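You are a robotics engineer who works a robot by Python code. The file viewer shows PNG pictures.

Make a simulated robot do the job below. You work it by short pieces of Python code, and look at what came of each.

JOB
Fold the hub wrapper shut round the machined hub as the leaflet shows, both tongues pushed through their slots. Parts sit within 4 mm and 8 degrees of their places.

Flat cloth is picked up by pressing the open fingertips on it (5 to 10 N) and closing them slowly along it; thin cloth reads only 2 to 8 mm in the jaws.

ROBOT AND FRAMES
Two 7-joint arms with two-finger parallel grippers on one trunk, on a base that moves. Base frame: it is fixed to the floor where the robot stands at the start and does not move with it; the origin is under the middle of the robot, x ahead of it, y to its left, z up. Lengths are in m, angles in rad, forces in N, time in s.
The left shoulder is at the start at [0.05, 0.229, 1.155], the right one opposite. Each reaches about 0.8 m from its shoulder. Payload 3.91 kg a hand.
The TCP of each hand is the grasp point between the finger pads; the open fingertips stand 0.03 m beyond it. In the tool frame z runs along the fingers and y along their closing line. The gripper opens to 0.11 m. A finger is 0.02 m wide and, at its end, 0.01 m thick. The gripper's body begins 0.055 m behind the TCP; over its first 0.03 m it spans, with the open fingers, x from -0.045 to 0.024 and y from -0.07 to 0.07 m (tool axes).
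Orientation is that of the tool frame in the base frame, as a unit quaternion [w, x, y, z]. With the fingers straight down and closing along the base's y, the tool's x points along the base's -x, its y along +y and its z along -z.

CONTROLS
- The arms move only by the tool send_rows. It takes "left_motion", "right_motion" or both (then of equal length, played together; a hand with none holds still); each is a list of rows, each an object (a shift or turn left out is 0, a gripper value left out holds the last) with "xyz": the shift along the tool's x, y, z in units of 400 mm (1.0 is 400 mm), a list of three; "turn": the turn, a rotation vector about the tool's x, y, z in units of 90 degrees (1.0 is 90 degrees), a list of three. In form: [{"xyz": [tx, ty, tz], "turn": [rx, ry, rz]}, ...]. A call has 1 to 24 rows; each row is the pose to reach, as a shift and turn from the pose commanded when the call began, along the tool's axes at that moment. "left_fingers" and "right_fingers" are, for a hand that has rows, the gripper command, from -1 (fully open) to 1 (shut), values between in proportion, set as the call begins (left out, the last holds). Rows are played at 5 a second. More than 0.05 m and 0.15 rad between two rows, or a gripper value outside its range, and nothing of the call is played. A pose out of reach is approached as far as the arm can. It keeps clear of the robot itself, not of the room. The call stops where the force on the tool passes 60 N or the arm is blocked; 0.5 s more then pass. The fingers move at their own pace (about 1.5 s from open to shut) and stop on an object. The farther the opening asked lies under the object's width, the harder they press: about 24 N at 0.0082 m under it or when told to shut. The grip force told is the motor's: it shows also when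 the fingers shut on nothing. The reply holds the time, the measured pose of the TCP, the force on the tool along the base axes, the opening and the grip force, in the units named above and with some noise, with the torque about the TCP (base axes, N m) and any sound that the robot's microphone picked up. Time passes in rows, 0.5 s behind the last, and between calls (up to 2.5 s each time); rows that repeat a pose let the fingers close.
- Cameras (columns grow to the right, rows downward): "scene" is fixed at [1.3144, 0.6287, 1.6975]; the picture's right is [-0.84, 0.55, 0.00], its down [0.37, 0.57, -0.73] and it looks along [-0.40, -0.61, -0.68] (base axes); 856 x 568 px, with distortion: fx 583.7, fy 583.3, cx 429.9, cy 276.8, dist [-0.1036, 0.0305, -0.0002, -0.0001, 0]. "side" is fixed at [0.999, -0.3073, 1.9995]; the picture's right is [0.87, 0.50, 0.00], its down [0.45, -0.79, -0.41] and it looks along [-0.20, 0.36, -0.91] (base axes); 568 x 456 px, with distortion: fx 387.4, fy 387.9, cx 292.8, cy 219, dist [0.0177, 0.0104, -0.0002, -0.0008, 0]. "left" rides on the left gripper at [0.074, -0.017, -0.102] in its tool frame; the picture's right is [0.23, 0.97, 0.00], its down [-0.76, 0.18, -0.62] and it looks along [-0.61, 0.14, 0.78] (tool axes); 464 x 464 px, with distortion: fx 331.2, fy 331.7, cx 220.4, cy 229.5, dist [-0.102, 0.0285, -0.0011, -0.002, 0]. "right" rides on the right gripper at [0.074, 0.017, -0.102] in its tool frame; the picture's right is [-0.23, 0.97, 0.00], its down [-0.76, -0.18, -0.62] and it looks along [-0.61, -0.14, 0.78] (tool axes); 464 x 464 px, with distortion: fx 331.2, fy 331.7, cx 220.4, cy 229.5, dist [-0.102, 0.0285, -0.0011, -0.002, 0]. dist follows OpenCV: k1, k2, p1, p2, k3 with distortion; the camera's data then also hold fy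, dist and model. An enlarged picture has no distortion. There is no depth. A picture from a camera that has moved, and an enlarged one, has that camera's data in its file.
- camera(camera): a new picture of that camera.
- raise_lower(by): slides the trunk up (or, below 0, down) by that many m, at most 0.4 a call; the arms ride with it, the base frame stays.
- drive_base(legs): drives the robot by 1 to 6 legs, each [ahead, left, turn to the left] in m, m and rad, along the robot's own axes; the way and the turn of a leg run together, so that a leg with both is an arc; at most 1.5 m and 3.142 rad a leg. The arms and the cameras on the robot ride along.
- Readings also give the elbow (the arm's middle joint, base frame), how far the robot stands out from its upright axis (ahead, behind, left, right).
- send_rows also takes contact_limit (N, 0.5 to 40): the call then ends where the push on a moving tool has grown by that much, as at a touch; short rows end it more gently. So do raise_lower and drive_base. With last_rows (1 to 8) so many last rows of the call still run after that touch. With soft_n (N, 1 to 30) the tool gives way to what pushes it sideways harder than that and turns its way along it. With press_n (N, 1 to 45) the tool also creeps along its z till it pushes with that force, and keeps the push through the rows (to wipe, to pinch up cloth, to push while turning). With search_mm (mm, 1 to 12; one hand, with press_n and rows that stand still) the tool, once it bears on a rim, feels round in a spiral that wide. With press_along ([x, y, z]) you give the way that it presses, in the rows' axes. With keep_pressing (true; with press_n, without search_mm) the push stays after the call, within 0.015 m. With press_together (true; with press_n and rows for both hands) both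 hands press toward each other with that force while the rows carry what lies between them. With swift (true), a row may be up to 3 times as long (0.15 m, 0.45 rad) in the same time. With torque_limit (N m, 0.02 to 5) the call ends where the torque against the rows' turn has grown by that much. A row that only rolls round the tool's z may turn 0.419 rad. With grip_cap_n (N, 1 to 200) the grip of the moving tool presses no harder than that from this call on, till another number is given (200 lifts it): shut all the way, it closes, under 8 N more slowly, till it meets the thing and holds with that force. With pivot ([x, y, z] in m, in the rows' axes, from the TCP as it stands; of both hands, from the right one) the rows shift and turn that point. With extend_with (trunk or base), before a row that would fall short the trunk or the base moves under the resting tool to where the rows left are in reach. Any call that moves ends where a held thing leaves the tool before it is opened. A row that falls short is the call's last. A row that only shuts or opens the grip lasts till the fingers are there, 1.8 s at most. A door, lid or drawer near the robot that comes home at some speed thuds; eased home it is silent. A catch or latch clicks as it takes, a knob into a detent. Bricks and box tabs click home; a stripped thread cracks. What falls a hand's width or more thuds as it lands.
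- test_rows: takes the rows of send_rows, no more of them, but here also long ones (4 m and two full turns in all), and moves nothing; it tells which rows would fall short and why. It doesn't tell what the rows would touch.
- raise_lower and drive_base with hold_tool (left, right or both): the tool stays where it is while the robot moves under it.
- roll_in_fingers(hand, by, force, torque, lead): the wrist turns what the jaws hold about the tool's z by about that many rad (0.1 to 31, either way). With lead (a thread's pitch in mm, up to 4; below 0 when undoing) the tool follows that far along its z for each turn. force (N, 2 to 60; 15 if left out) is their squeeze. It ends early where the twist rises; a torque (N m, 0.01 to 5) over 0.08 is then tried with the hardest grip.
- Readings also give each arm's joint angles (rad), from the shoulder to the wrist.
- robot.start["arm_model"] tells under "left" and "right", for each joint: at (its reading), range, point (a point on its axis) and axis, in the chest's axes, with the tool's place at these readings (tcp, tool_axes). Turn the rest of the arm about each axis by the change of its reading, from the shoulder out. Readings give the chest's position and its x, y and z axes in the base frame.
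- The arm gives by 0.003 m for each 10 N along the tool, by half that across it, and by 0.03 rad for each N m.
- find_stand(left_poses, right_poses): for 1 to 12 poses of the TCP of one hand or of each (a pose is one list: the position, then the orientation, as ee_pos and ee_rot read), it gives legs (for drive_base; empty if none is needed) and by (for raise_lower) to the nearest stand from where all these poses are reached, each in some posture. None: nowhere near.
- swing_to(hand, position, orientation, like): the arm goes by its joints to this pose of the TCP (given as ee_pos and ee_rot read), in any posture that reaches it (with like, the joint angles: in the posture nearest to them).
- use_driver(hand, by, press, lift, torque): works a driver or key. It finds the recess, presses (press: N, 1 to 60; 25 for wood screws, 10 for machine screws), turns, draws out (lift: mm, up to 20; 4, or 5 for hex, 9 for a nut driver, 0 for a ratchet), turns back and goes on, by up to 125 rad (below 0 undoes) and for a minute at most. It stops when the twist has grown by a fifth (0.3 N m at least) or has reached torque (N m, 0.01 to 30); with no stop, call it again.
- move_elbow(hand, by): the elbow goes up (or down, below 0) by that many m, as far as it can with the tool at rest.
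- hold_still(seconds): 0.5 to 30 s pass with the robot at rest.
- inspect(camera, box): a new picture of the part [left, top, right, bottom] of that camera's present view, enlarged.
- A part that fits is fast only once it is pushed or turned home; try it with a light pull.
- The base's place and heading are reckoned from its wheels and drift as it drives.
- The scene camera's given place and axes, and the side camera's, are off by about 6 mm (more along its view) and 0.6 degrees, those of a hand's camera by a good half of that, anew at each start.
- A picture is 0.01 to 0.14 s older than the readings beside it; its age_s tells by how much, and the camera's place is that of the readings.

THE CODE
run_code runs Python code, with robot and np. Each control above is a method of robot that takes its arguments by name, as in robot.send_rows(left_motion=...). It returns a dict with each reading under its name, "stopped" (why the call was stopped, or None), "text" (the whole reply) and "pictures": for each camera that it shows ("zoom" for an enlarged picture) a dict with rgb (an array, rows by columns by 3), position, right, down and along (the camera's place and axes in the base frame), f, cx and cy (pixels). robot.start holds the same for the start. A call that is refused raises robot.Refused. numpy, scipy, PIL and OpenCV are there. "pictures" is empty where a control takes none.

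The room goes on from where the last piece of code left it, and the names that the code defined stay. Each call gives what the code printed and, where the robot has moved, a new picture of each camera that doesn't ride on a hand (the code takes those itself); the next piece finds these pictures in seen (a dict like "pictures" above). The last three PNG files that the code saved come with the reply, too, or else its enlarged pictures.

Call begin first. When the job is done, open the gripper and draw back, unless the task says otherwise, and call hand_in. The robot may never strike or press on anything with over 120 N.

Request:
begin()

```text
The code runs in /workdir/runs/start0.
time_s: 0.0
left_ee_pos: [0.3919, 0.1429, 1.1947]
left_ee_rot: [0.0, -0.001, 1.0, 0.0]
left_force: [-0.5, -0.4, -0.3]
left_moment: [0.03, 0.02, 0.03]
left_finger_gap: 0.1098
left_grip_force: 0.1
left_joint angles: [1.925, 0.623, -1.262, 1.756, -1.157, 2.002, -1.869]
left_elbow: [0.2959, 0.3944, 1.2557]
right_ee_pos: [0.2924, -0.1967, 1.1614]
right_ee_rot: [0.001, 0.0, 1.0, 0.0]
right_force: [0.0, -0.1, 0.0]
right_moment: [-0.02, 0.05, -0.01]
right_finger_gap: 0.1099
right_grip_force: 0.0
right_joint angles: [-0.246, 2.335, 0.827, 2.197, -0.717, 1.459, -2.142]
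right_elbow: [0.1163, -0.4414, 1.3681]
trunk travel left (down, up): [-0.375, 0.128]
robot x, y, heading: [0.0003, -0.0009, 0.002]
stands out: [0.436, 0.295, 0.462, 0.514]
chest position: [-0.0005, -0.0007, 1.1549]
chest axes: [[1.0, 0.0, 0.0], [0.0, 1.0, 0.0], [0.0, 0.0, 1.0]]
at 0 s; pictures: scene, side
```

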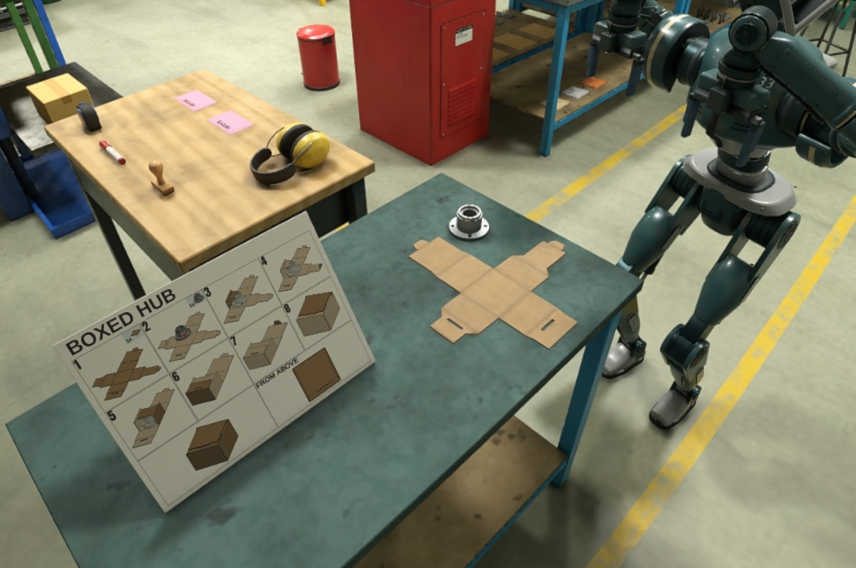

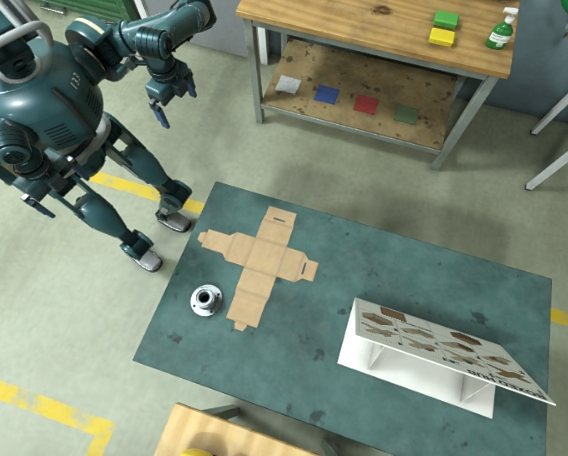

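```python
from PIL import Image
import cv2, json
def save(p, name):
    Image.fromarray(np.asarray(p['rgb']).astype(np.uint8)).save(name)
print(robot.start.keys())
r=robot.inspect(camera='scene', box=[50,200,390,520]); print(r['text']); save(r['pictures']['zoom'],'leaf.png'); print(r['pictures']['zoom']['rgb'].shape)
r=robot.inspect(camera='scene', box=[400,190,590,360]); save(r['pictures']['zoom'],'wr.png')
r=robot.inspect(camera='side', box=[180,195,330,345]); save(r['pictures']['zoom'],'wr2.png')
```

```text
dict_keys(['stopped', 'text', 'time_s', 'left_ee_pos', 'left_ee_rot', 'left_force', 'left_moment', 'left_finger_gap', 'left_grip_force', 'left_joint angles', 'left_elbow', 'right_ee_pos', 'right_ee_rot', 'right_force', 'right_moment', 'right_finger_gap', 'right_grip_force', 'right_joint angles', 'right_elbow', 'trunk travel left (down, up)', 'robot x, y, heading', 'stands out', 'chest position', 'chest axes', 'pictures', 'arm_model'])
1.68 times; it has an f, cx and cy of its own
(569, 856, 3)
at 0 s; pictures: leaf.png, wr.png, wr2.png
```

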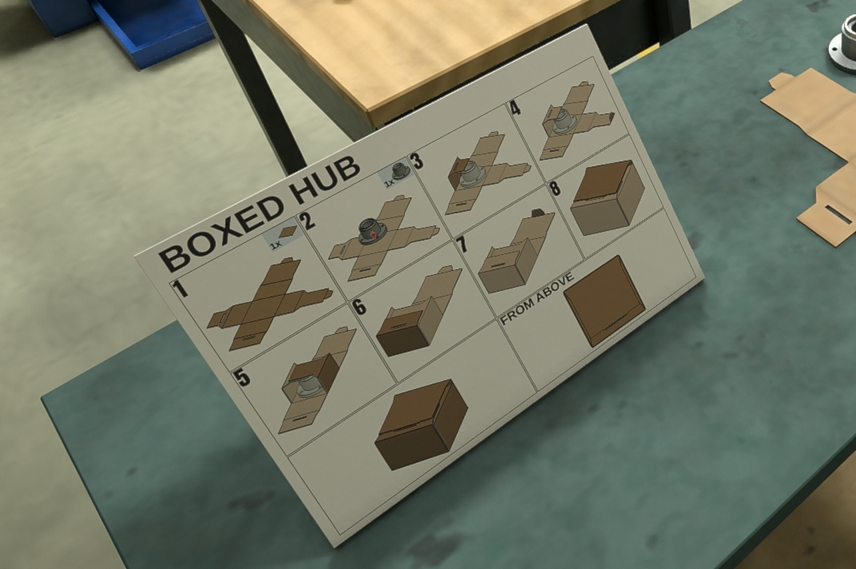

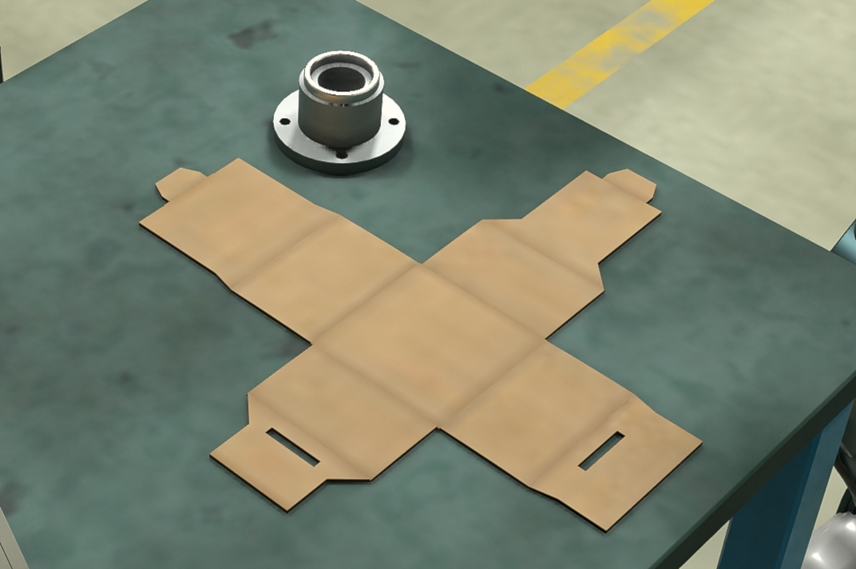

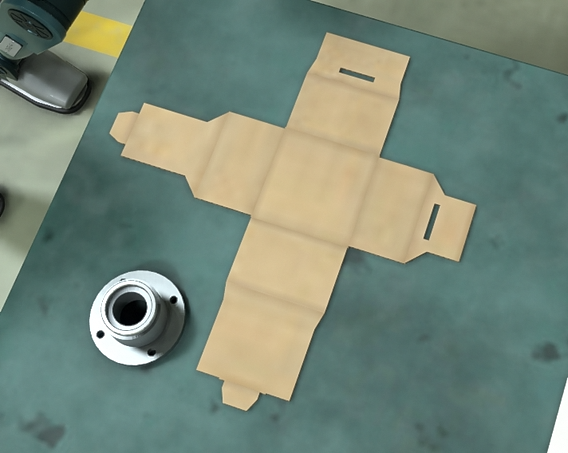

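```python
def zoom(cam, box):
    r=robot.inspect(camera=cam, box=box); return r['pictures']['zoom']
p=zoom('scene',[85,305,235,405]); save(p,'a.png')
p=zoom('scene',[210,235,360,345]); save(p,'b.png')
p=zoom('scene',[120,335,270,455]); save(p,'c.png')
```

```text
at 0 s; pictures: a.png, b.png, c.png
```

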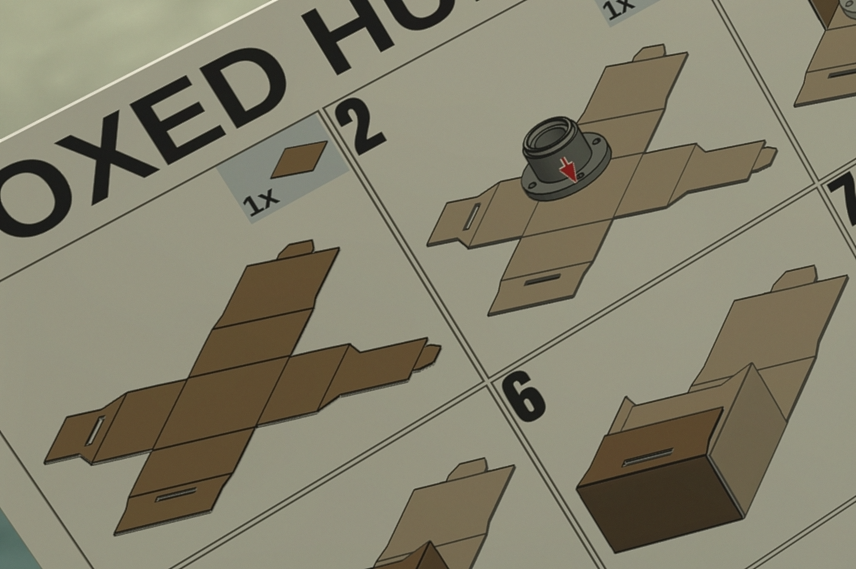

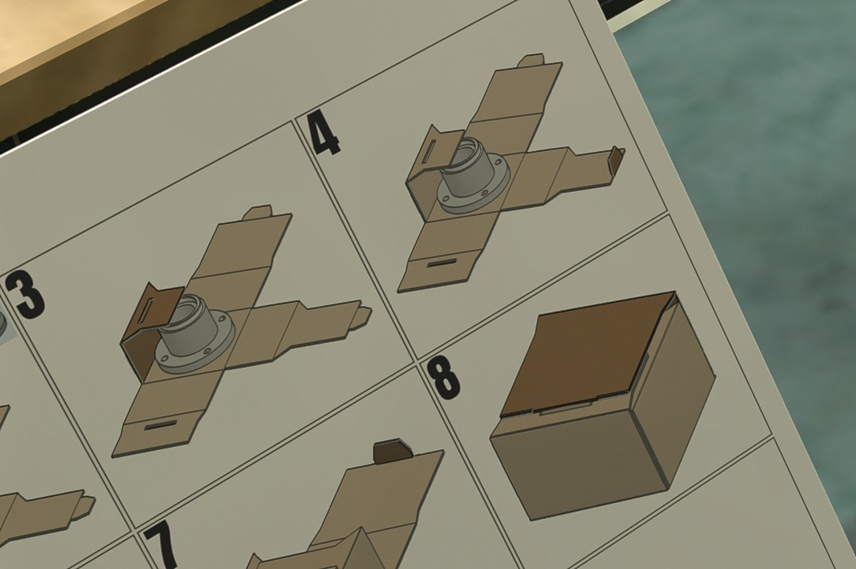

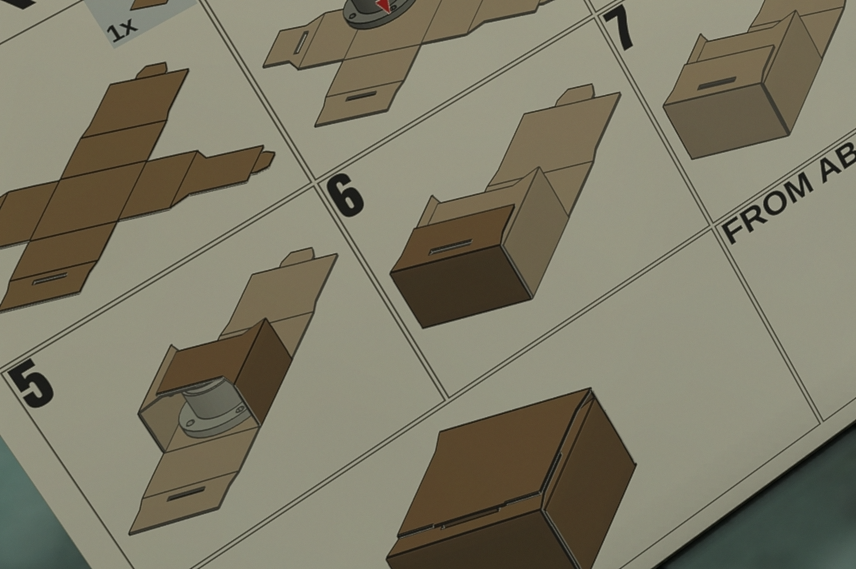

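```python
p=zoom('scene',[230,280,360,375]); save(p,'a.png')
p=zoom('scene',[245,335,365,420]); save(p,'b.png')
p=zoom('scene',[165,405,265,485]); save(p,'c.png')
```

```text
at 0 s; pictures: a.png, b.png, c.png
```

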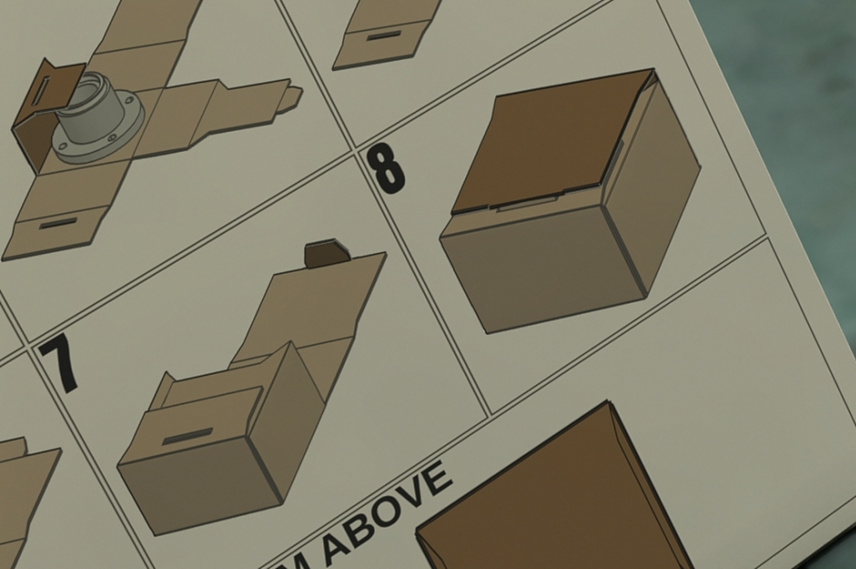

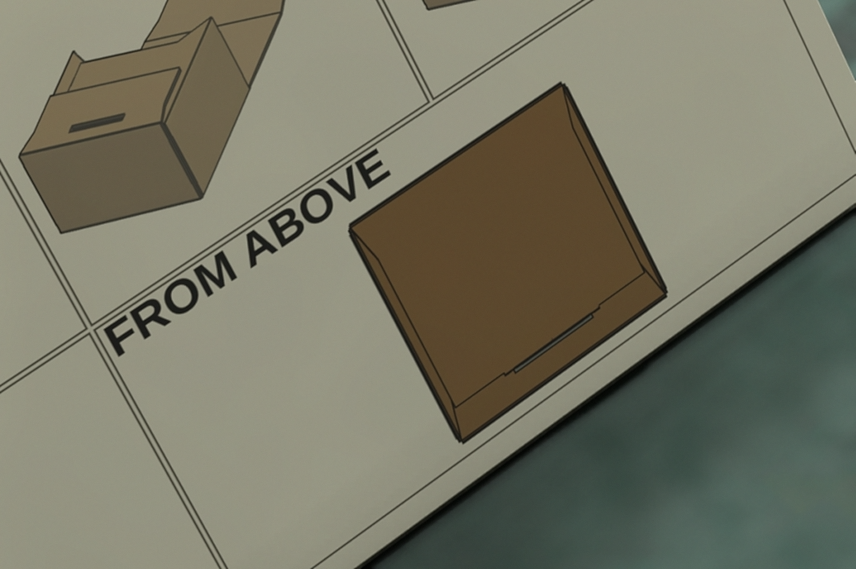

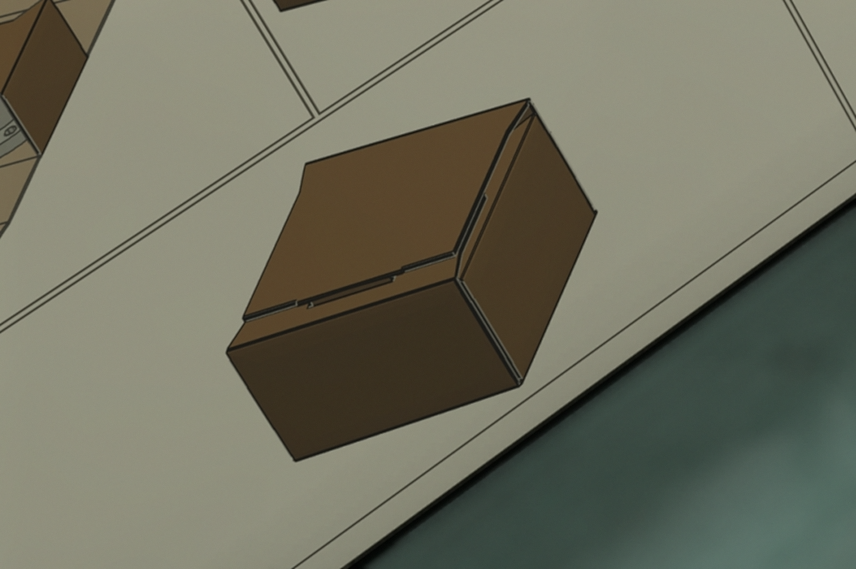

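```python
from scipy.spatial.transform import Rotation as Rot
np.set_printoptions(precision=4, suppress=True, linewidth=150)
for k,v in robot.start['pictures']['scene'].items():
    if k!='rgb': print(k,v)
ps=zoom('scene',[400,190,590,360]); pd=zoom('side',[180,195,330,345])
for k,v in ps.items():
    if k!='rgb': print(k,v)
def ray(p,u,v):
    fy=p.get('fy',p['f'])
    if 'dist' in p and p['dist'] is not None and np.any(p['dist']):
        K=np.array([[p['f'],0,p['cx']],[0,fy,p['cy']],[0,0,1.]])
        x,y=cv2.undistortPoints(np.array([[[u,v]]],float),K,np.array(p['dist'],float))[0,0]
    else:
        x=(u-p['cx'])/p['f']; y=(v-p['cy'])/fy
    d=x*np.array(p['right'])+y*np.array(p['down'])+np.array(p['along'])
    return np.array(p['position'],float), d/np.linalg.norm(d)
def proj(p,X):
    X=np.atleast_2d(X)-np.array(p['position'])
    c=np.stack([X@np.array(p['right']),X@np.array(p['down']),X@np.array(p['along'])],1)
    fy=p.get('fy',p['f'])
    K=np.array([[p['f'],0,p['cx']],[0,fy,p['cy']],[0,0,1.]])
    d=np.array(p['dist'],float) if 'dist' in p and p['dist'] is not None else np.zeros(5)
    return cv2.projectPoints(c,np.zeros(3),np.zeros(3),K,d)[0][:,0]
def tri(*obs):
    A=np.zeros((3,3));b=np.zeros(3);rs=[]
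    for p,u,v in obs:
        o,d=ray(p,u,v);M=np.eye(3)-np.outer(d,d);A+=M;b+=M@o;rs.append((o,M))
    X=np.linalg.solve(A,b)
    return X,[float(np.linalg.norm(M@(X-o))) for o,M in rs]
def onz(p,u,v,z):
    o,d=ray(p,u,v);return o+d*(z-o[2])/d[2]
pairs={'base_BD':((421,263),(251,215)),'base_BC':((546,338),(286,127)),'base_AC':((439,428),(380,157)),'base_AD':((312,344),(348,247)),
'C1':((702,441),(327,33)),'C2':((606,530),(410,57)),'A1':((288,510),(476,205)),'A2':((210,455),(459,261)),
'D1':((139,223),(290,401)),'D2':((239,158),(197,370)),'B1':((586,171),(121,155)),'B2':((661,212),(144,103)),'hubtop':((341,72),(129,303))}
for k,(a,b) in pairs.items():
    print(k,*tri((ps,*a),(pd,*b)))
```

```text
position [1.3144 0.6287 1.6975]
right [-0.8371  0.547   0.    ]
down [ 0.3721  0.5694 -0.733 ]
along [-0.401  -0.6136 -0.6802]
f 583.7
cx 429.9
cy 276.8
fy 583.3
dist [-0.1036  0.0305 -0.0002 -0.0001  0.    ]
model radial
age_s 0.067
position [1.3144 0.6287 1.6975]
right [-0.8371  0.547   0.    ]
down [ 0.3721  0.5694 -0.733 ]
along [-0.401  -0.6136 -0.6802]
f 1931.3
cx 209.8
cy 290.2
age_s 0.067
base_BD [ 0.6934 -0.0737  0.8602] [0.0011126438288022273, 0.001112643828802233]
base_BC [0.6731 0.0248 0.8616] [0.0018766901676943754, 0.001876690167694376]
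base_AC [0.7737 0.046  0.858 ] [0.002191437315830141, 0.002191437315830071]
base_AD [ 0.7948 -0.053   0.8581] [0.0013616167412397004, 0.0013616167412397173]
C1 [0.6526 0.1402 0.86  ] [0.0025032201909336786, 0.002503220190933471]
C2 [0.7446 0.1601 0.8593] [0.0022828756129444645, 0.002282875612944434]
A1 [0.8847 0.0494 0.8581] [0.0017458616949834816, 0.001745861694983473]
A2 [ 0.898  -0.0104  0.8577] [0.001188959700997052, 0.0011889597009969873]
D1 [ 0.8242 -0.2092  0.8582] [0.0010659182790954194, 0.0010659182790953821]
D2 [ 0.7315 -0.2289  0.8591] [0.0013860197520477705, 0.0013860197520477416]
B1 [ 0.5421 -0.0861  0.8604] [0.0012910586949291703, 0.0012910586949293763]
B2 [ 0.529  -0.0263  0.8603] [0.0014904577948174928, 0.0014904577948175039]
hubtop [ 0.6564 -0.2136  0.9122] [0.0006726005368563969, 0.0006726005368565965]
at 0 s; pictures: 011_zoom.png, 012_zoom.png
```

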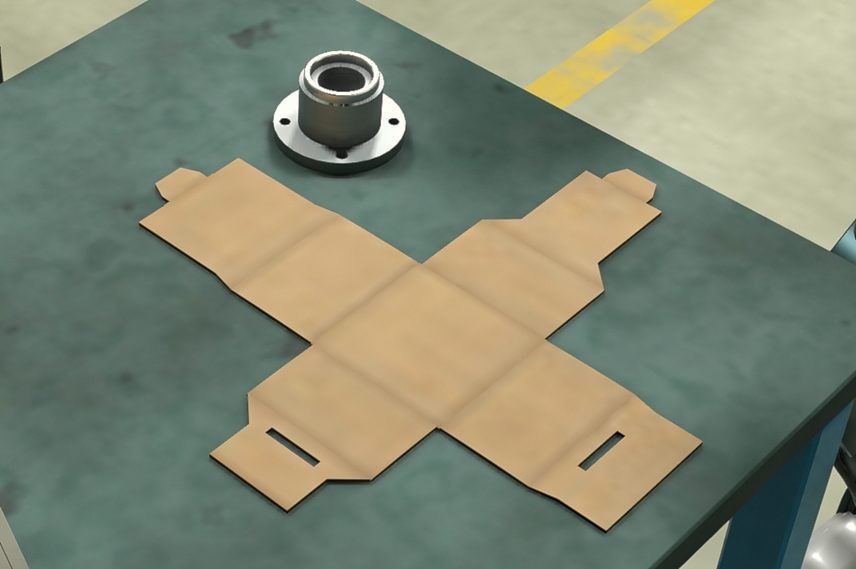

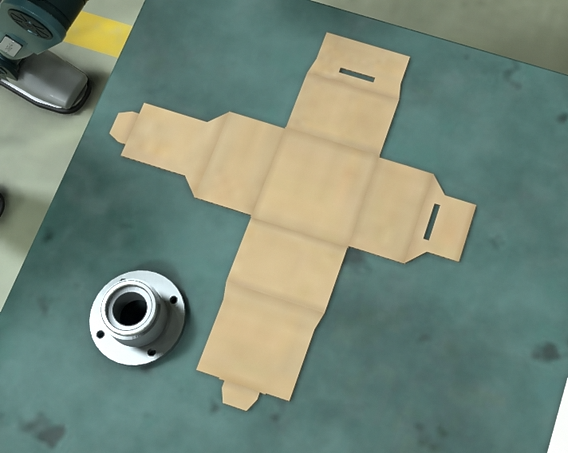

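```python
S=robot.start['pictures']['scene']; D=robot.start['pictures']['side']
print(tri((S,441,173),(D,134,360)), tri((S,641,280),(D,216,182)), tri((S,6,425),(D,548,470)))
print('leaflet', onz(S,376,362,.857), onz(S,167,511,.857), tri((S,306,211),(D,355,297)), onz(D,338,364,.857), onz(D,493,417,.857))
print('feet', onz(S,655,425,0), onz(S,605,375,0))
print(json.dumps(robot.start['arm_model'],default=lambda a:np.asarray(a).tolist()))
z0=0.859
# outline in wrapper frame from side zoom
pts={'C1':(327,33),'C2':(410,57),'Cn1':(318,64),'Cc1':(308,76),'Cc2':(399,100),'Cs1':(341,68),'Cs2':(375,76),'Cs3':(374,82),'Cs4':(339,73),'bBC':(286,127),'bAC':(380,157),'bAD':(348,247),'bBD':(251,215),
'Ac1':(433,173),'An1':(444,194),'A1':(476,205),'A2':(459,261),'An2':(427,252),'Ac2':(405,263),'As1':(434,203),'As2':(440,205),'As3':(430,240),'As4':(424,238),
'Dc1':(326,313),'Dn1':(316,328),'D1':(290,401),'D2':(197,370),'Dc2':(225,284),'Dt1':(247,411),'Dt2':(223,403),'Bc1':(230,112),'Bn1':(208,121),'B2':(144,103),'B1':(121,155),'Bn2':(185,176),'Bc2':(195,197),'Bt1':(119,112),'Bt2':(110,134)}
W={k:onz(pd,*v,z0) for k,v in pts.items()}
c0=(W['bBC']+W['bAC']+W['bAD']+W['bBD'])/4
ex=(W['A1']+W['A2']-W['B1']-W['B2']); ex/=np.linalg.norm(ex); ey=np.cross([0,0,1],ex)
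print(c0,np.degrees(np.arctan2(ex[1],ex[0])))
for k,v in W.items(): print(k,np.round([(v-c0)@ex*1000,(v-c0)@ey*1000],1))
```

```text
(array([ 0.5749, -0.4504,  0.8565]), [0.0005337617301567614, 0.0005337617301569082]) (array([0.4518, 0.1269, 0.8599]), [0.0010124352229823183, 0.001012435222982271]) (array([ 1.6067, -0.1469,  0.9183]), [0.011260747889805033, 0.01126074788980459])
leaflet [1.0274 0.0089 0.857 ] [1.4381 0.0898 0.857 ] (array([ 1.0484, -0.0823,  1.1591]), [0.028000174140186605, 0.028000174140186528]) [ 1.0704 -0.1806  0.857 ] [ 1.4782 -0.093   0.857 ]
feet [0.0775 0.1412 0.    ] [ 0.0667 -0.1101  0.    ]
{"left": {"at": [1.92492, 0.62326, -1.26117, 1.7565, -1.1575, 2.00172, -1.8696], "range": [[-1.15192, 2.96706], [-0.40143, 2.56563], [-2.56563, 2.56563], [0.03491, 2.51327], [-2.86234, 2.86234], [-2.00713, 2.00713], [-3.00197, 3.00197]], "point": [[0.05, 0.1646, 0.0], [0.05, 0.229, 0.0], [0.1208, 0.2833, 0.0262], [0.2944, 0.3945, 0.0969], [0.3366, 0.3198, 0.1443], [0.3913, 0.1428, 0.2296], [0.3914, 0.1427, 0.1746]], "axis": [[0.0, -1.0, 0.0], [-0.3468, 0.0, 0.938], [-0.7616, -0.5837, -0.2815], [0.4971, -0.2473, -0.8317], [-0.2681, 0.8679, -0.4183], [0.9554, 0.2953, 0.0004], [-0.0005, 0.0004, 1.0]], "slides": [false, false, false, false, false, false, false], "tcp": [0.3914, 0.1427, 0.0396], "tool_axes": [[-1.0, -0.001, -0.0005], [-0.001, 1.0, -0.0004], [0.0005, -0.0004, -1.0]]}, "right": {"at": [-0.24679, 2.33473, 0.82729, 2.19702, -0.71768, 1.4591, -2.14187], "range": [[-1.15192, 2.96706], [-0.40143, 2.56563], [-2.56563, 2.56563], [0.03491, 2.51327], [-2.86234, 2.86234], [-2.00713, 2.00713], [-3.00197, 3.00197]], "point": [[0.05, -0.1646, 0.0], [0.05, -0.229, 0.0], [0.0657, -0.2962, 0.0624], [0.1181, -0.4427, 0.2149], [0.1817, -0.3682, 0.2194], [0.2914, -0.1977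, 0.1971], [0.2915, -0.1976, 0.1421]], "axis": [[0.0, -1.0, 0.0], [-0.9697, 0.0, 0.2443], [0.169, -0.7222, 0.6708], [-0.5945, 0.4682, 0.6538], [0.538, 0.8358, -0.1094], [-0.8409, 0.5412, 0.0001], [0.001, 0.0018, -1.0]], "slides": [false, false, false, false, false, false, false], "tcp": [0.2916, -0.1973, 0.0071], "tool_axes": [[-1.0, 0.0008, -0.001], [0.0008, 1.0, 0.0018], [0.001, 0.0018, -1.0]]}}
[ 0.7351 -0.0146  0.859 ] 11.911825368096956
C1 [-47.  167.2]
C2 [ 47.1 167.5]
Cn1 [-43.9 129.4]
Cc1 [-49.4 112.9]
Cc2 [ 51.3 116.3]
Cs1 [-19.  132.5]
Cs2 [ 18.5 134.8]
Cs3 [ 19.6 127.9]
Cs4 [-19.1 126.3]
bBC [-51.6  51. ]
bAC [52.2 49.5]
bAD [ 51.7 -50.9]
bBD [-52.3 -49.6]
Ac1 [109.4  49.7]
An1 [126.7  31.6]
A1 [161.   30.4]
A2 [161.3 -30.5]
An2 [128.3 -31.5]
Ac2 [110.8 -48.9]
As1 [119.9  19.3]
As2 [126.3  19.2]
As3 [127.5 -18.9]
As4 [121.1 -18.7]
Dc1 [  52.7 -120.1]
Dn1 [  48.3 -136.9]
D1 [  48.  -209.5]
D2 [ -46.6 -209.7]
Dc2 [ -51.5 -123.6]
Dt1 [  12.5 -230.6]
Dt2 [ -11.7 -230.7]
Bc1 [-113.3   48.8]
Bn1 [-131.5   32.2]
B2 [-203.2   30.5]
B1 [-203.   -30.6]
Bn2 [-131.5  -31.5]
Bc2 [-113.3  -49.3]
Bt1 [-224.2   13. ]
Bt2 [-223.2  -12.7]
at 0 s; pictures: none, as the robot has not moved
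```

```python
p1=zoom('scene',[540,140,856,450]); save(p1,'a.png')
p2=zoom('side',[0,60,240,300]); save(p2,'b.png')
```

```text
at 0 s; pictures: a.png, b.png
```

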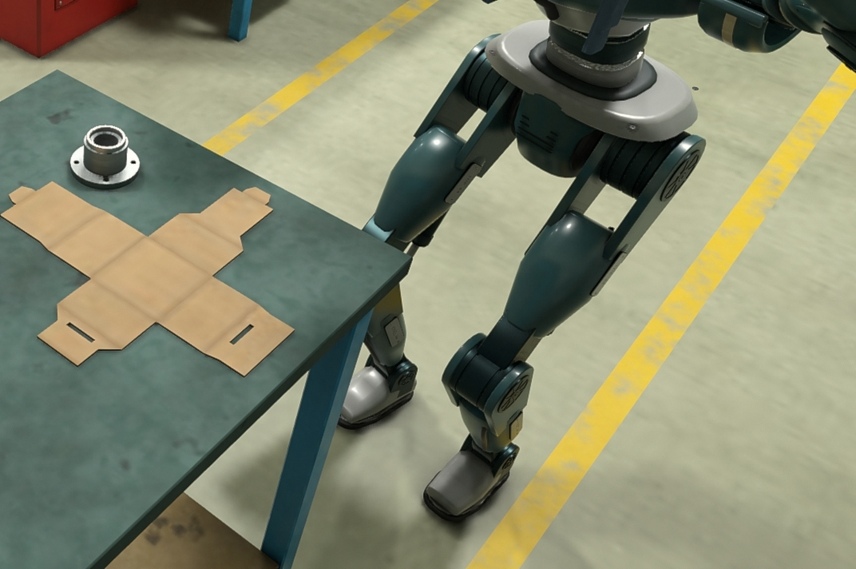

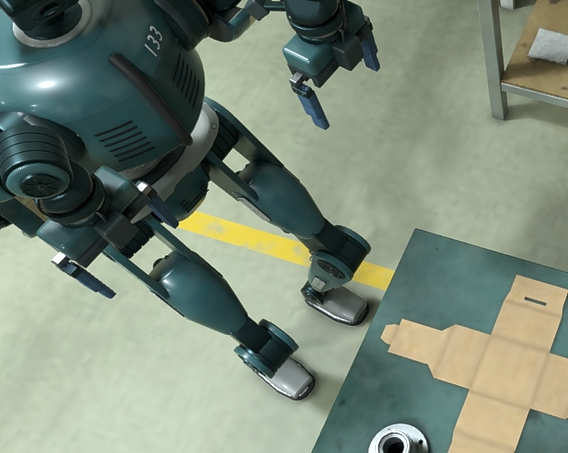

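```python
print('knee L',tri((p1,462,372),(p2,357,252)))
print('toe L',tri((p1,438,508),(p2,366,318)))
print('toe R',tri((p1,345,422),(p2,312,390)))
print('table leg', onz(p1,283,568,0.25))

def q2R(q): return Rot.from_quat([q[1],q[2],q[3],q[0]])
def R2q(R):
    q=R.as_quat(); return [float(q[3]),float(q[0]),float(q[1]),float(q[2])]
r=robot.hold_still(seconds=0.5); print(r['text']); print(r.keys())
```

```text
knee L (array([0.206 , 0.1419, 0.5047]), [0.00734271304430718, 0.007342713044307269])
toe L (array([0.077 , 0.1368, 0.0047]), [0.0075113066546099085, 0.007511306654609944])
toe R (array([ 0.0659, -0.1162, -0.0114]), [0.009267111513195266, 0.009267111513195262])
table leg [0.5395 0.1503 0.25  ]
time_s: 0.5
left_ee_pos: [0.3919, 0.1429, 1.1948]
left_ee_rot: [0.0, -0.001, 1.0, 0.0]
left_force: [-0.3, -0.1, 0.0]
left_mean force: [0.08, -0.29, 0.04]
left_moment: [0.01, 0.02, -0.05]
left_finger_gap: 0.1098
left_grip_force: 0.1
left_joint angles: [1.925, 0.623, -1.262, 1.756, -1.157, 2.002, -1.869]
left_elbow: [0.2959, 0.3944, 1.2557]
right_ee_pos: [0.2924, -0.1968, 1.1614]
right_ee_rot: [0.001, 0.0, 1.0, 0.0]
right_force: [0.0, -0.8, 0.4]
right_mean force: [-0.13, 0.19, 0.19]
right_moment: [-0.04, 0.01, -0.02]
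right_finger_gap: 0.1099
right_grip_force: 0.1
right_joint angles: [-0.246, 2.335, 0.827, 2.197, -0.717, 1.459, -2.142]
right_elbow: [0.1163, -0.4414, 1.3681]
trunk travel left (down, up): [-0.375, 0.128]
robot x, y, heading: [0.0003, -0.0009, 0.002]
stands out: [0.436, 0.295, 0.462, 0.514]
chest position: [-0.0005, -0.0007, 1.1549]
chest axes: [[1.0, 0.0, 0.0], [0.0, 1.0, 0.0], [0.0, 0.0, 1.0]]
dict_keys(['stopped', 'text', 'time_s', 'left_ee_pos', 'left_ee_rot', 'left_force', 'left_mean force', 'left_moment', 'left_finger_gap', 'left_grip_force', 'left_joint angles', 'left_elbow', 'right_ee_pos', 'right_ee_rot', 'right_force', 'right_mean force', 'right_moment', 'right_finger_gap', 'right_grip_force', 'right_joint angles', 'right_elbow', 'trunk travel left (down, up)', 'robot x, y, heading', 'stands out', 'chest position', 'chest axes', 'pictures'])
at 1 s; pictures: scene, side
```

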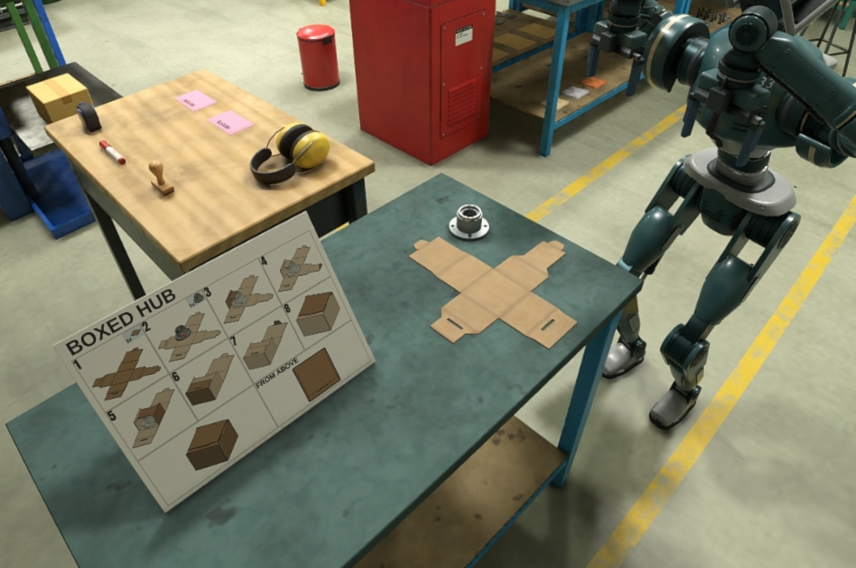

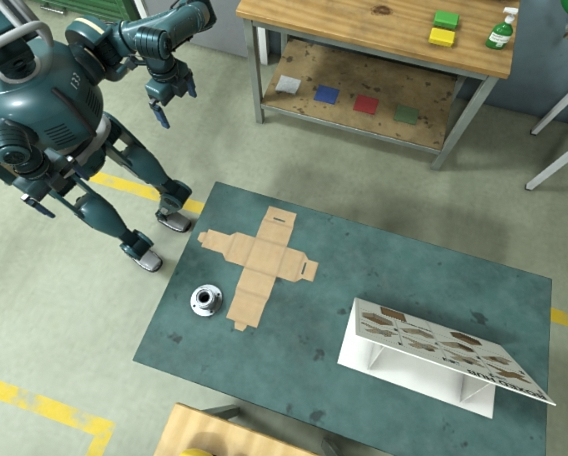

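```python
th=np.arctan2(ex[1],ex[0])
tgt=c0+ex*(-0.45)+ey*(-0.05)
print(tgt,th)
d=tgt[:2]-np.array([0.0003,-0.0009])
a=np.array([d@ex[:2], d@ey[:2]]); print(a)
r=robot.drive_base(legs=[[0,0,float(th-0.002)],[0,float(a[1]),0],[float(a[0]),0,0]]); print(r['text'])
```

```text
[ 0.3051 -0.1564  0.859 ] 0.20790057259587738
[ 0.2661 -0.2151]
time_s: 9.8
left_ee_pos: [0.617, 0.0658, 1.1953]
left_ee_rot: [0.001, -0.107, 0.994, 0.0]
left_force: [0.0, 0.5, 0.1]
left_moment: [-0.04, 0.02, 0.03]
left_finger_gap: 0.1098
left_grip_force: 0.0
left_joint angles: [1.925, 0.623, -1.262, 1.756, -1.157, 2.002, -1.869]
left_elbow: [0.4698, 0.2905, 1.2515]
right_ee_pos: [0.5919, -0.289, 1.1611]
right_ee_rot: [0.0, -0.108, 0.994, 0.001]
right_force: [0.3, -0.8, -0.1]
right_moment: [0.02, 0.02, -0.03]
right_finger_gap: 0.1099
right_grip_force: 0.0
right_joint angles: [-0.246, 2.335, 0.827, 2.197, -0.717, 1.459, -2.142]
right_elbow: [0.4731, -0.5658, 1.3704]
trunk travel left (down, up): [-0.375, 0.128]
robot x, y, heading: [0.2678, -0.1577, 0.211]
stands out: [0.436, 0.295, 0.462, 0.514]
chest position: [0.2656, -0.1589, 1.1541]
chest axes: [[0.977, 0.2132, 0.0], [-0.2132, 0.977, 0.0], [0.0, 0.0, 1.0]]
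stops so far: 1
stopped in leg 3: the robot was blocked (the scanner: something stands in the base's way); the commanded pose is now the measured one
at 10 s; pictures: scene, side
```

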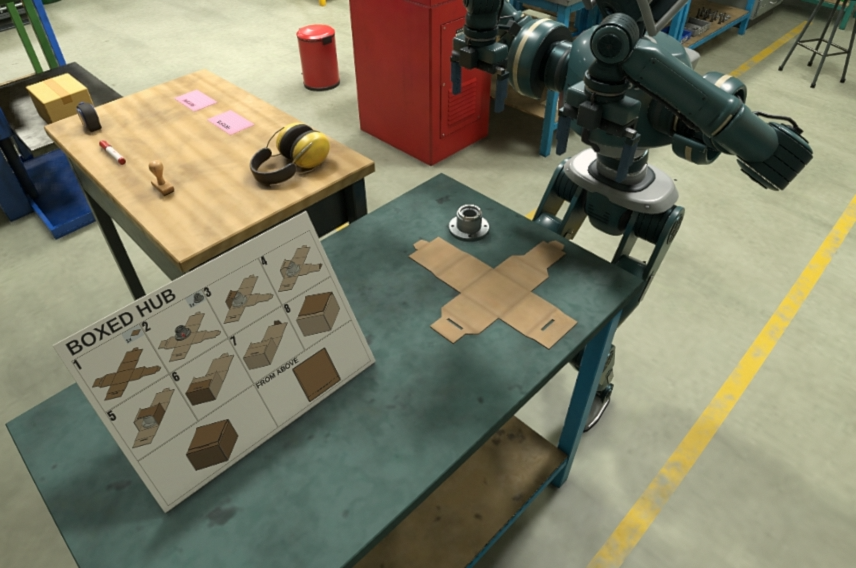

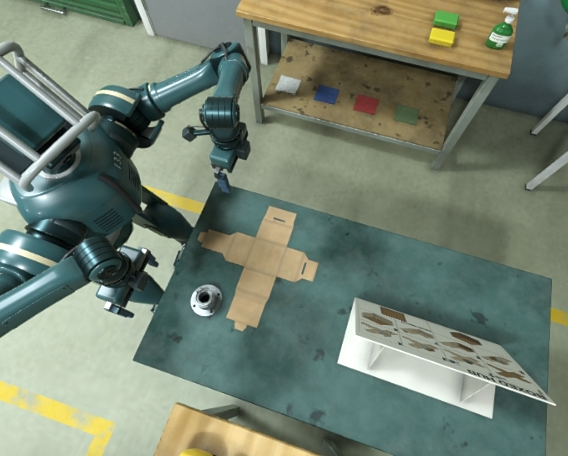

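```python
class G: pass
g=G()
g.o=np.array([c0[0],c0[1],0.856]); g.R=Rot.from_euler('z',th)
g.last=r
R0=Rot.from_matrix(np.array([[-1,0,0],[0,1,0],[0,0,-1.]]))
def w2b(p): return g.o+g.R.apply(np.array(p,float))
def b2w(p): return g.R.inv().apply(np.array(p,float)-g.o)
def ori(yaw=0,pitch=0,roll=0):
    # W frame; pitch>0: fingers point toward +x(yawed) ; roll>0: fingers point toward +y(yawed)
    return Rot.from_euler('z',yaw,degrees=True)*Rot.from_euler('y',-pitch,degrees=True)*Rot.from_euler('x',roll,degrees=True)*R0
def pose(h,r=None):
    r=r or g.last
    return b2w(r[h+'_ee_pos']), g.R.inv()*q2R(r[h+'_ee_rot'])
def desc(R):
    M=(R*R0.inv()); a=M.as_euler('ZYX',degrees=True); return np.round([a[0],-a[1],a[2]],1)
def show(r=None,hs=('left','right')):
    r=r or g.last
    for h in hs:
        p,R=pose(h,r); F=r.get(h+'_mean force',r[h+'_force'])
        print(h[0],'tcp',np.round(p*1000,1),'tip',np.round((p+R.apply([0,0,.03]))*1000,1),'ypr',desc(R),'F',np.round(g.R.inv().apply(F),1),'gap',r[h+'_finger_gap'],'grip',r[h+'_grip_force'])
    extra=[l for l in r['text'].split('\n') if not any(l.startswith(s) for s in ('time_s','left_','right_','trunk','robot x','stands','chest','stops so'))]
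    if extra: print('  >>',' | '.join(extra))
def gapcmd(gap): return float(np.clip(1-2*gap/0.11,-1,1))
def rows_from(p0,Ra,poses):
    return [{'xyz':(Ra.inv().apply(p-p0)/0.4).tolist(),'turn':((Ra.inv()*R).as_rotvec()/(np.pi/2)).tolist()} for p,R in poses]
def interp(a,b,n):
    rv=(a[1].inv()*b[1]).as_rotvec()
    return [(a[0]+(b[0]-a[0])*t, a[1]*Rot.from_rotvec(rv*t)) for t in np.arange(1,n+1)/n]
def nsteps(a,b,v,w):
    return max(1,int(np.ceil(max(np.linalg.norm(b[0]-a[0])/v,(a[1].inv()*b[1]).magnitude()/w))))
g.cmd={'left':None,'right':None}
def cur(h): return g.cmd[h] if g.cmd[h] is not None else pose(h)
def play(paths,gaps={},quiet=False,**kw):
    n=max(len(p) for p in paths.values())
    paths={h:p+[p[-1]]*(n-len(p)) for h,p in paths.items()}
    for i in range(0,n,24):
        a=dict(kw)
        for h,p in paths.items():
            a[h+'_motion']=rows_from(*cur(h),p[i:i+24])
            if h in gaps and gaps[h] is not None: a[h+'_fingers']=gapcmd(gaps[h])
        r=robot.send_rows(**a); g.last=r
        short=('short' in r['text']) or ('reach' in r['text'])
        for h,p in paths.items(): g.cmd[h]=p[i:i+24][-1]
        if r['stopped'] or short or any(k in kw for k in('press_n','soft_n')):
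            for h in paths: g.cmd[h]=None
            if r['stopped']: g.cmd={'left':None,'right':None}
            if r['stopped'] or short: break
    if not quiet or r['stopped'] or short: show(r,tuple(paths))
    return r
def go(L=None,R=None,lg=None,rg=None,v=0.035,w=0.12,hold=0,sync=False,**kw):
    # L,R: pose (p in mm,R) or list of them
    paths={}
    for h,T in (('left',L),('right',R)):
        if T is None: continue
        if isinstance(T,tuple): T=[T]
        if sync: g.cmd[h]=None
        a=cur(h); P=[]
        for p,Rr in T:
            b=(np.array(p,float)/1000 if p is not None else a[0], Rr if Rr is not None else a[1])
            P+=interp(a,b,nsteps(a,b,v,w)); a=b
        paths[h]=P+[P[-1]]*hold
    return play(paths,{'left':lg,'right':rg},**kw)
def cam(h):
    return robot.camera(camera=h)['pictures'][h]
# own kinematics
AM=robot.start['arm_model']
def fk(h,q):
    m=AM[h]; Rr=np.eye(3); t=np.zeros(3); pts=[]
    for i in range(7):
        ax=np.array(m['axis'][i]); ax=ax/np.linalg.norm(ax); pt=np.array(m['point'][i])
        pts.append(Rr@pt+t)
        Ri=Rot.from_rotvec(ax*(q[i]-m['at'][i])).as_matrix()
        t=t+Rr@(pt-Ri@pt); Rr=Rr@Ri
    return Rr@np.array(m['tcp'])+t, Rr@np.array(m['tool_axes']).T, pts
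r=go(L=([-120,230,300],ori(0,0)),R=([-100,-30,200],ori(0,-15)))
print(r['text'])
P1=cam('right'); save(P1,'a.png'); print({k:v for k,v in P1.items() if k!='rgb'})
```

```text
l tcp [-121.7  227.1  298. ] tip [-121.9  227.1  268. ] ypr [-0.1 -0.2  0.1] F [-0.4 -0.3 -0.3] gap 0.1098 grip 0.2
r tcp [-148.3 -132.9  253.6] tip [-152.2 -132.8  223.9] ypr [-0.1 -7.5  0.2] F [ 0.5  0.4 -0.9] gap 0.1099 grip 0.1
  >> right hand out of reach, approached as far as the arm can: row 5 (row 5: joint 2 at its end (1 is at the shoulder); short by 0.028 m and 0.035 rad) | left joints allow a turn about the tool's z of: [0.873, -5.411] | right joints allow a turn about the tool's z of: [4.712, -1.222]
time_s: 11.3
left_ee_pos: [0.5691, 0.1824, 1.154]
left_ee_rot: [-0.002, -0.103, 0.995, 0.001]
left_force: [-0.3, -0.4, -0.3]
left_moment: [0.0, -0.03, -0.01]
left_finger_gap: 0.1098
left_grip_force: 0.2
left_joint angles: [2.063, 1.058, -1.518, 1.953, -1.147, 1.918, -2.173]
left_elbow: [0.3574, 0.3615, 1.2348]
right_ee_pos: [0.6174, -0.1753, 1.1096]
right_ee_rot: [-0.065, -0.103, 0.993, -0.005]
right_force: [0.4, 0.5, -0.9]
right_moment: [-0.01, -0.01, -0.03]
right_finger_gap: 0.1099
right_grip_force: 0.1
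right_joint angles: [-1.094, 2.557, 1.511, 1.962, -0.997, 1.63, -1.754]
right_elbow: [0.6272, -0.4714, 1.2771]
right hand out of reach, approached as far as the arm can: row 5 (row 5: joint 2 at its end (1 is at the shoulder); short by 0.028 m and 0.035 rad)
left joints allow a turn about the tool's z of: [0.873, -5.411]
right joints allow a turn about the tool's z of: [4.712, -1.222]
trunk travel left (down, up): [-0.375, 0.128]
robot x, y, heading: [0.2678, -0.1578, 0.211]
stands out: [0.418, 0.295, 0.552, 0.441]
chest position: [0.2653, -0.159, 1.1536]
chest axes: [[0.977, 0.2131, 0.0003], [-0.2131, 0.977, 0.0], [-0.0003, -0.0001, 1.0]]
stops so far: 1
{'position': array([ 0.5566, -0.1717,  1.2197]), 'right': array([ 0.0213,  0.9994, -0.0264]), 'down': array([ 0.8556, -0.0045,  0.5177]), 'along': array([ 0.5172, -0.0338, -0.8552]), 'f': 331.2, 'cx': 220.4, 'cy': 229.5, 'fy': 331.7, 'dist': array([-0.102 ,  0.0285, -0.0011, -0.002 ,  0.    ]), 'model': 'radial', 'age_s': 0.022}
at 11 s; pictures: scene, side, a.png
```

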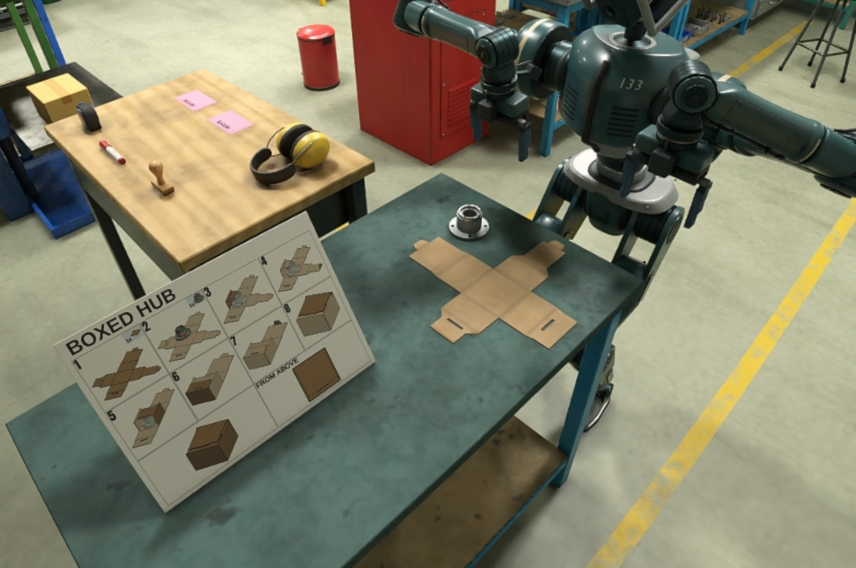

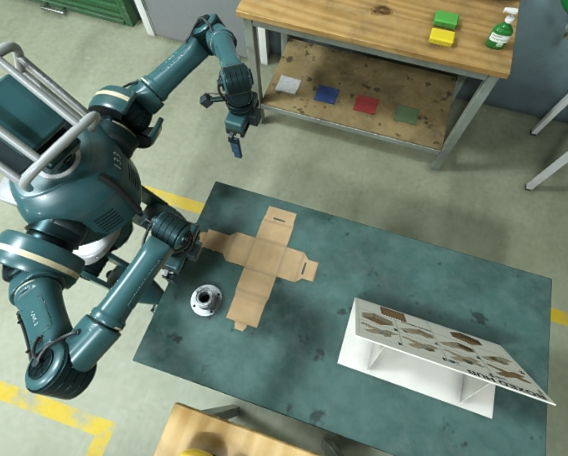

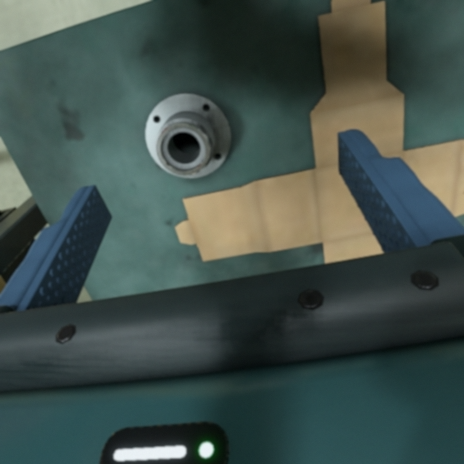

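```python
from scipy.optimize import least_squares
def chest(r=None):
    r=r or g.last
    return np.array(r['chest position']), np.array(r['chest axes']).T
def ik(h,p_mm,Rw,q0=None,dz=0,tries=6,seed=0):
    cp,cR=chest(); cp=cp+[0,0,dz]
    pt=cR.T@(w2b(np.array(p_mm)/1000)-cp); Rt=cR.T@(g.R*Rw).as_matrix()
    lo,hi=np.array(AM[h]['range']).T; mid=(lo+hi)/2; half=(hi-lo)/2
    def f(q):
        p,Rm,_=fk(h,q)
        return np.r_[(p-pt)*300,Rot.from_matrix(Rm.T@Rt).as_rotvec()*60,((q-mid)/half)**3]
    rng=np.random.default_rng(seed); best=None
    for i in range(tries if q0 is None else 1):
        qi=np.clip(q0,lo+1e-3,hi-1e-3) if q0 is not None else mid+half*rng.uniform(-.7,.7,7)
        s=least_squares(f,qi,bounds=(lo,hi),max_nfev=60)
        if best is None or s.cost<best.cost: best=s
    q=best.x; e=f(q)
    return q,np.linalg.norm(e[:3])/300*1000,np.degrees(np.linalg.norm(e[3:6])/60),np.min(np.minimum(q-lo,hi-q))
print(fk('right',g.last['right_joint angles'])[0], chest()[1].T@(np.array(g.last['right_ee_pos'])-chest()[0]))
for dz in (0,0.1):
  for nm,p,Rw in [('hub',[-118,-178,45],ori(0,0)),('ctr',[0,0,45],ori(0,0)),('A',[145,0,30],ori(0,0)),('A-30',[145,0,30],ori(0,-30)),('B45',[-180,0,22],ori(0,45)),('Btop',[0,0,100],ori(0,-20))]:
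    for h in ('right','left'):
        q,ep,er,m=ik(h,p,Rw,dz=dz,tries=4); print(dz,nm,h,np.round(q,2),round(ep,1),round(er,1),round(m,2))
```

```text
[ 0.3415 -0.0924 -0.0455] [ 0.3405 -0.091  -0.0441]
0 hub right [ 1.52  0.74 -1.73  2.1   1.44 -1.42  1.38] 0.0 0.0 0.42
0 hub left [ 1.49 -0.16 -1.69  1.41  1.51 -1.45  1.57] 0.0 0.0 0.25
0 ctr right [ 1.49  0.06 -1.67  1.24  1.53 -1.45  1.19] 0.0 0.0 0.46
0 ctr left [ 1.52  0.31 -1.69  1.45  1.53 -1.43  1.14] 0.0 0.0 0.58
0 A right [ 1.41 -0.36 -1.3   0.14  1.22 -1.38  0.51] 19.8 5.3 0.04
0 A left [ 1.41 -0.23 -1.27  0.16  1.22 -1.45  0.38] 4.5 1.2 0.13
0 A-30 right [ 1.43 -0.3  -1.47  0.13  1.62 -1.61  0.47] 67.4 18.3 0.1
0 A-30 left [ 1.47 -0.32  2.11  0.13  1.14  1.66 -2.92] 54.6 14.8 0.08
0 B45 right [-0.09 -0.15 -1.07  2.13  2.33  1.66 -2.42] 0.0 0.0 0.25
0 B45 left [-0.22  0.01 -0.89  2.38 -0.7  -1.58  0.57] 0.1 0.0 0.14
0 Btop right [ 1.57 -0.08 -1.66  0.85  1.92 -1.71  0.94] 0.0 0.0 0.29
0 Btop left [ 1.62  0.18 -1.73  1.11  1.96 -1.67  0.91] 0.0 0.0 0.33
0.1 hub right [ 1.17  0.71 -1.66  1.97  1.15 -1.38  1.32] 0.0 0.0 0.55
0.1 hub left [ 1.18 -0.17 -1.67  1.28  1.21 -1.44  1.49] 0.0 0.0 0.23
0.1 ctr right [ 1.24  0.02 -1.6   1.1   1.29 -1.39  1.12] 0.0 0.0 0.42
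0.1 ctr left [ 1.25  0.27 -1.62  1.33  1.3  -1.37  1.09] 0.0 0.0 0.64
0.1 A right [ 1.24 -0.35 -1.31  0.14  1.14 -1.18  0.51] 31.8 7.9 0.05
0.1 A left [ 1.25 -0.23 -1.27  0.14  1.15 -1.24  0.37] 15.9 4.1 0.11
0.1 A-30 right [ 1.27 -0.3  -1.41  0.13  1.49 -1.43  0.45] 78.0 21.0 0.1
0.1 A-30 left [ 1.31 -0.32  1.93  0.13  1.28  1.48 -2.94] 65.0 17.6 0.06
0.1 B45 right [-0.13 -0.02 -1.04  1.91  2.36  1.41 -2.18] 0.0 0.0 0.38
0.1 B45 left [-0.19  0.22 -0.93  2.13  2.49  1.35 -2.22] 0.0 0.0 0.37
0.1 Btop right [ 1.36 -0.12 -1.62  0.73  1.71 -1.63  0.86] 0.1 0.0 0.28
0.1 Btop left [ 1.4   0.15 -1.68  1.02  1.76 -1.59  0.86] 0.0 0.0 0.42
at 11 s; pictures: none, as the robot has not moved
```

```python
def swing(h,p,Rw,like=None):
    if like is None: like=ik(h,p,Rw,q0=[1.5,0.5,-1.7,1.7,1.5,-1.4,1.0])[0]
    print('like',np.round(like,2))
    r=robot.swing_to(hand=h,position=w2b(np.array(p)/1000).tolist(),orientation=R2q(g.R*Rw),like=[float(x) for x in like])
    g.last=r; g.cmd[h]=None; show(r,(h,)); print(r[h+'_joint angles']); return r
try:
    swing('right',[-130,-220,200],ori(0,0))
except robot.Refused as e: print(e)
try:
    swing('left',[-130,200,200],ori(0,0))
except robot.Refused as e: print(e)
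```

```text
like [ 1.99  0.88 -1.72  2.15  1.89 -1.58  1.25]
r tcp [-131.  -219.2  199.9] tip [-131.  -219.2  169.9] ypr [-0.1  0.   0.1] F [-0.   0.9 -1.1] gap 0.1099 grip 0.0
[1.932, 0.894, -1.651, 2.15, 1.871, -1.616, 1.262]
like [ 1.99  1.08 -1.71  2.16  1.86 -1.65  1.07]
l tcp [-130.8  199.4  199.7] tip [-130.7  199.5  169.7] ypr [-0.1  0.2  0.1] F [ 0.3 -0.4 -0.6] gap 0.1098 grip 0.1
[1.936, 1.086, -1.66, 2.159, 1.838, -1.672, 1.072]
at 23 s; pictures: scene, side
```

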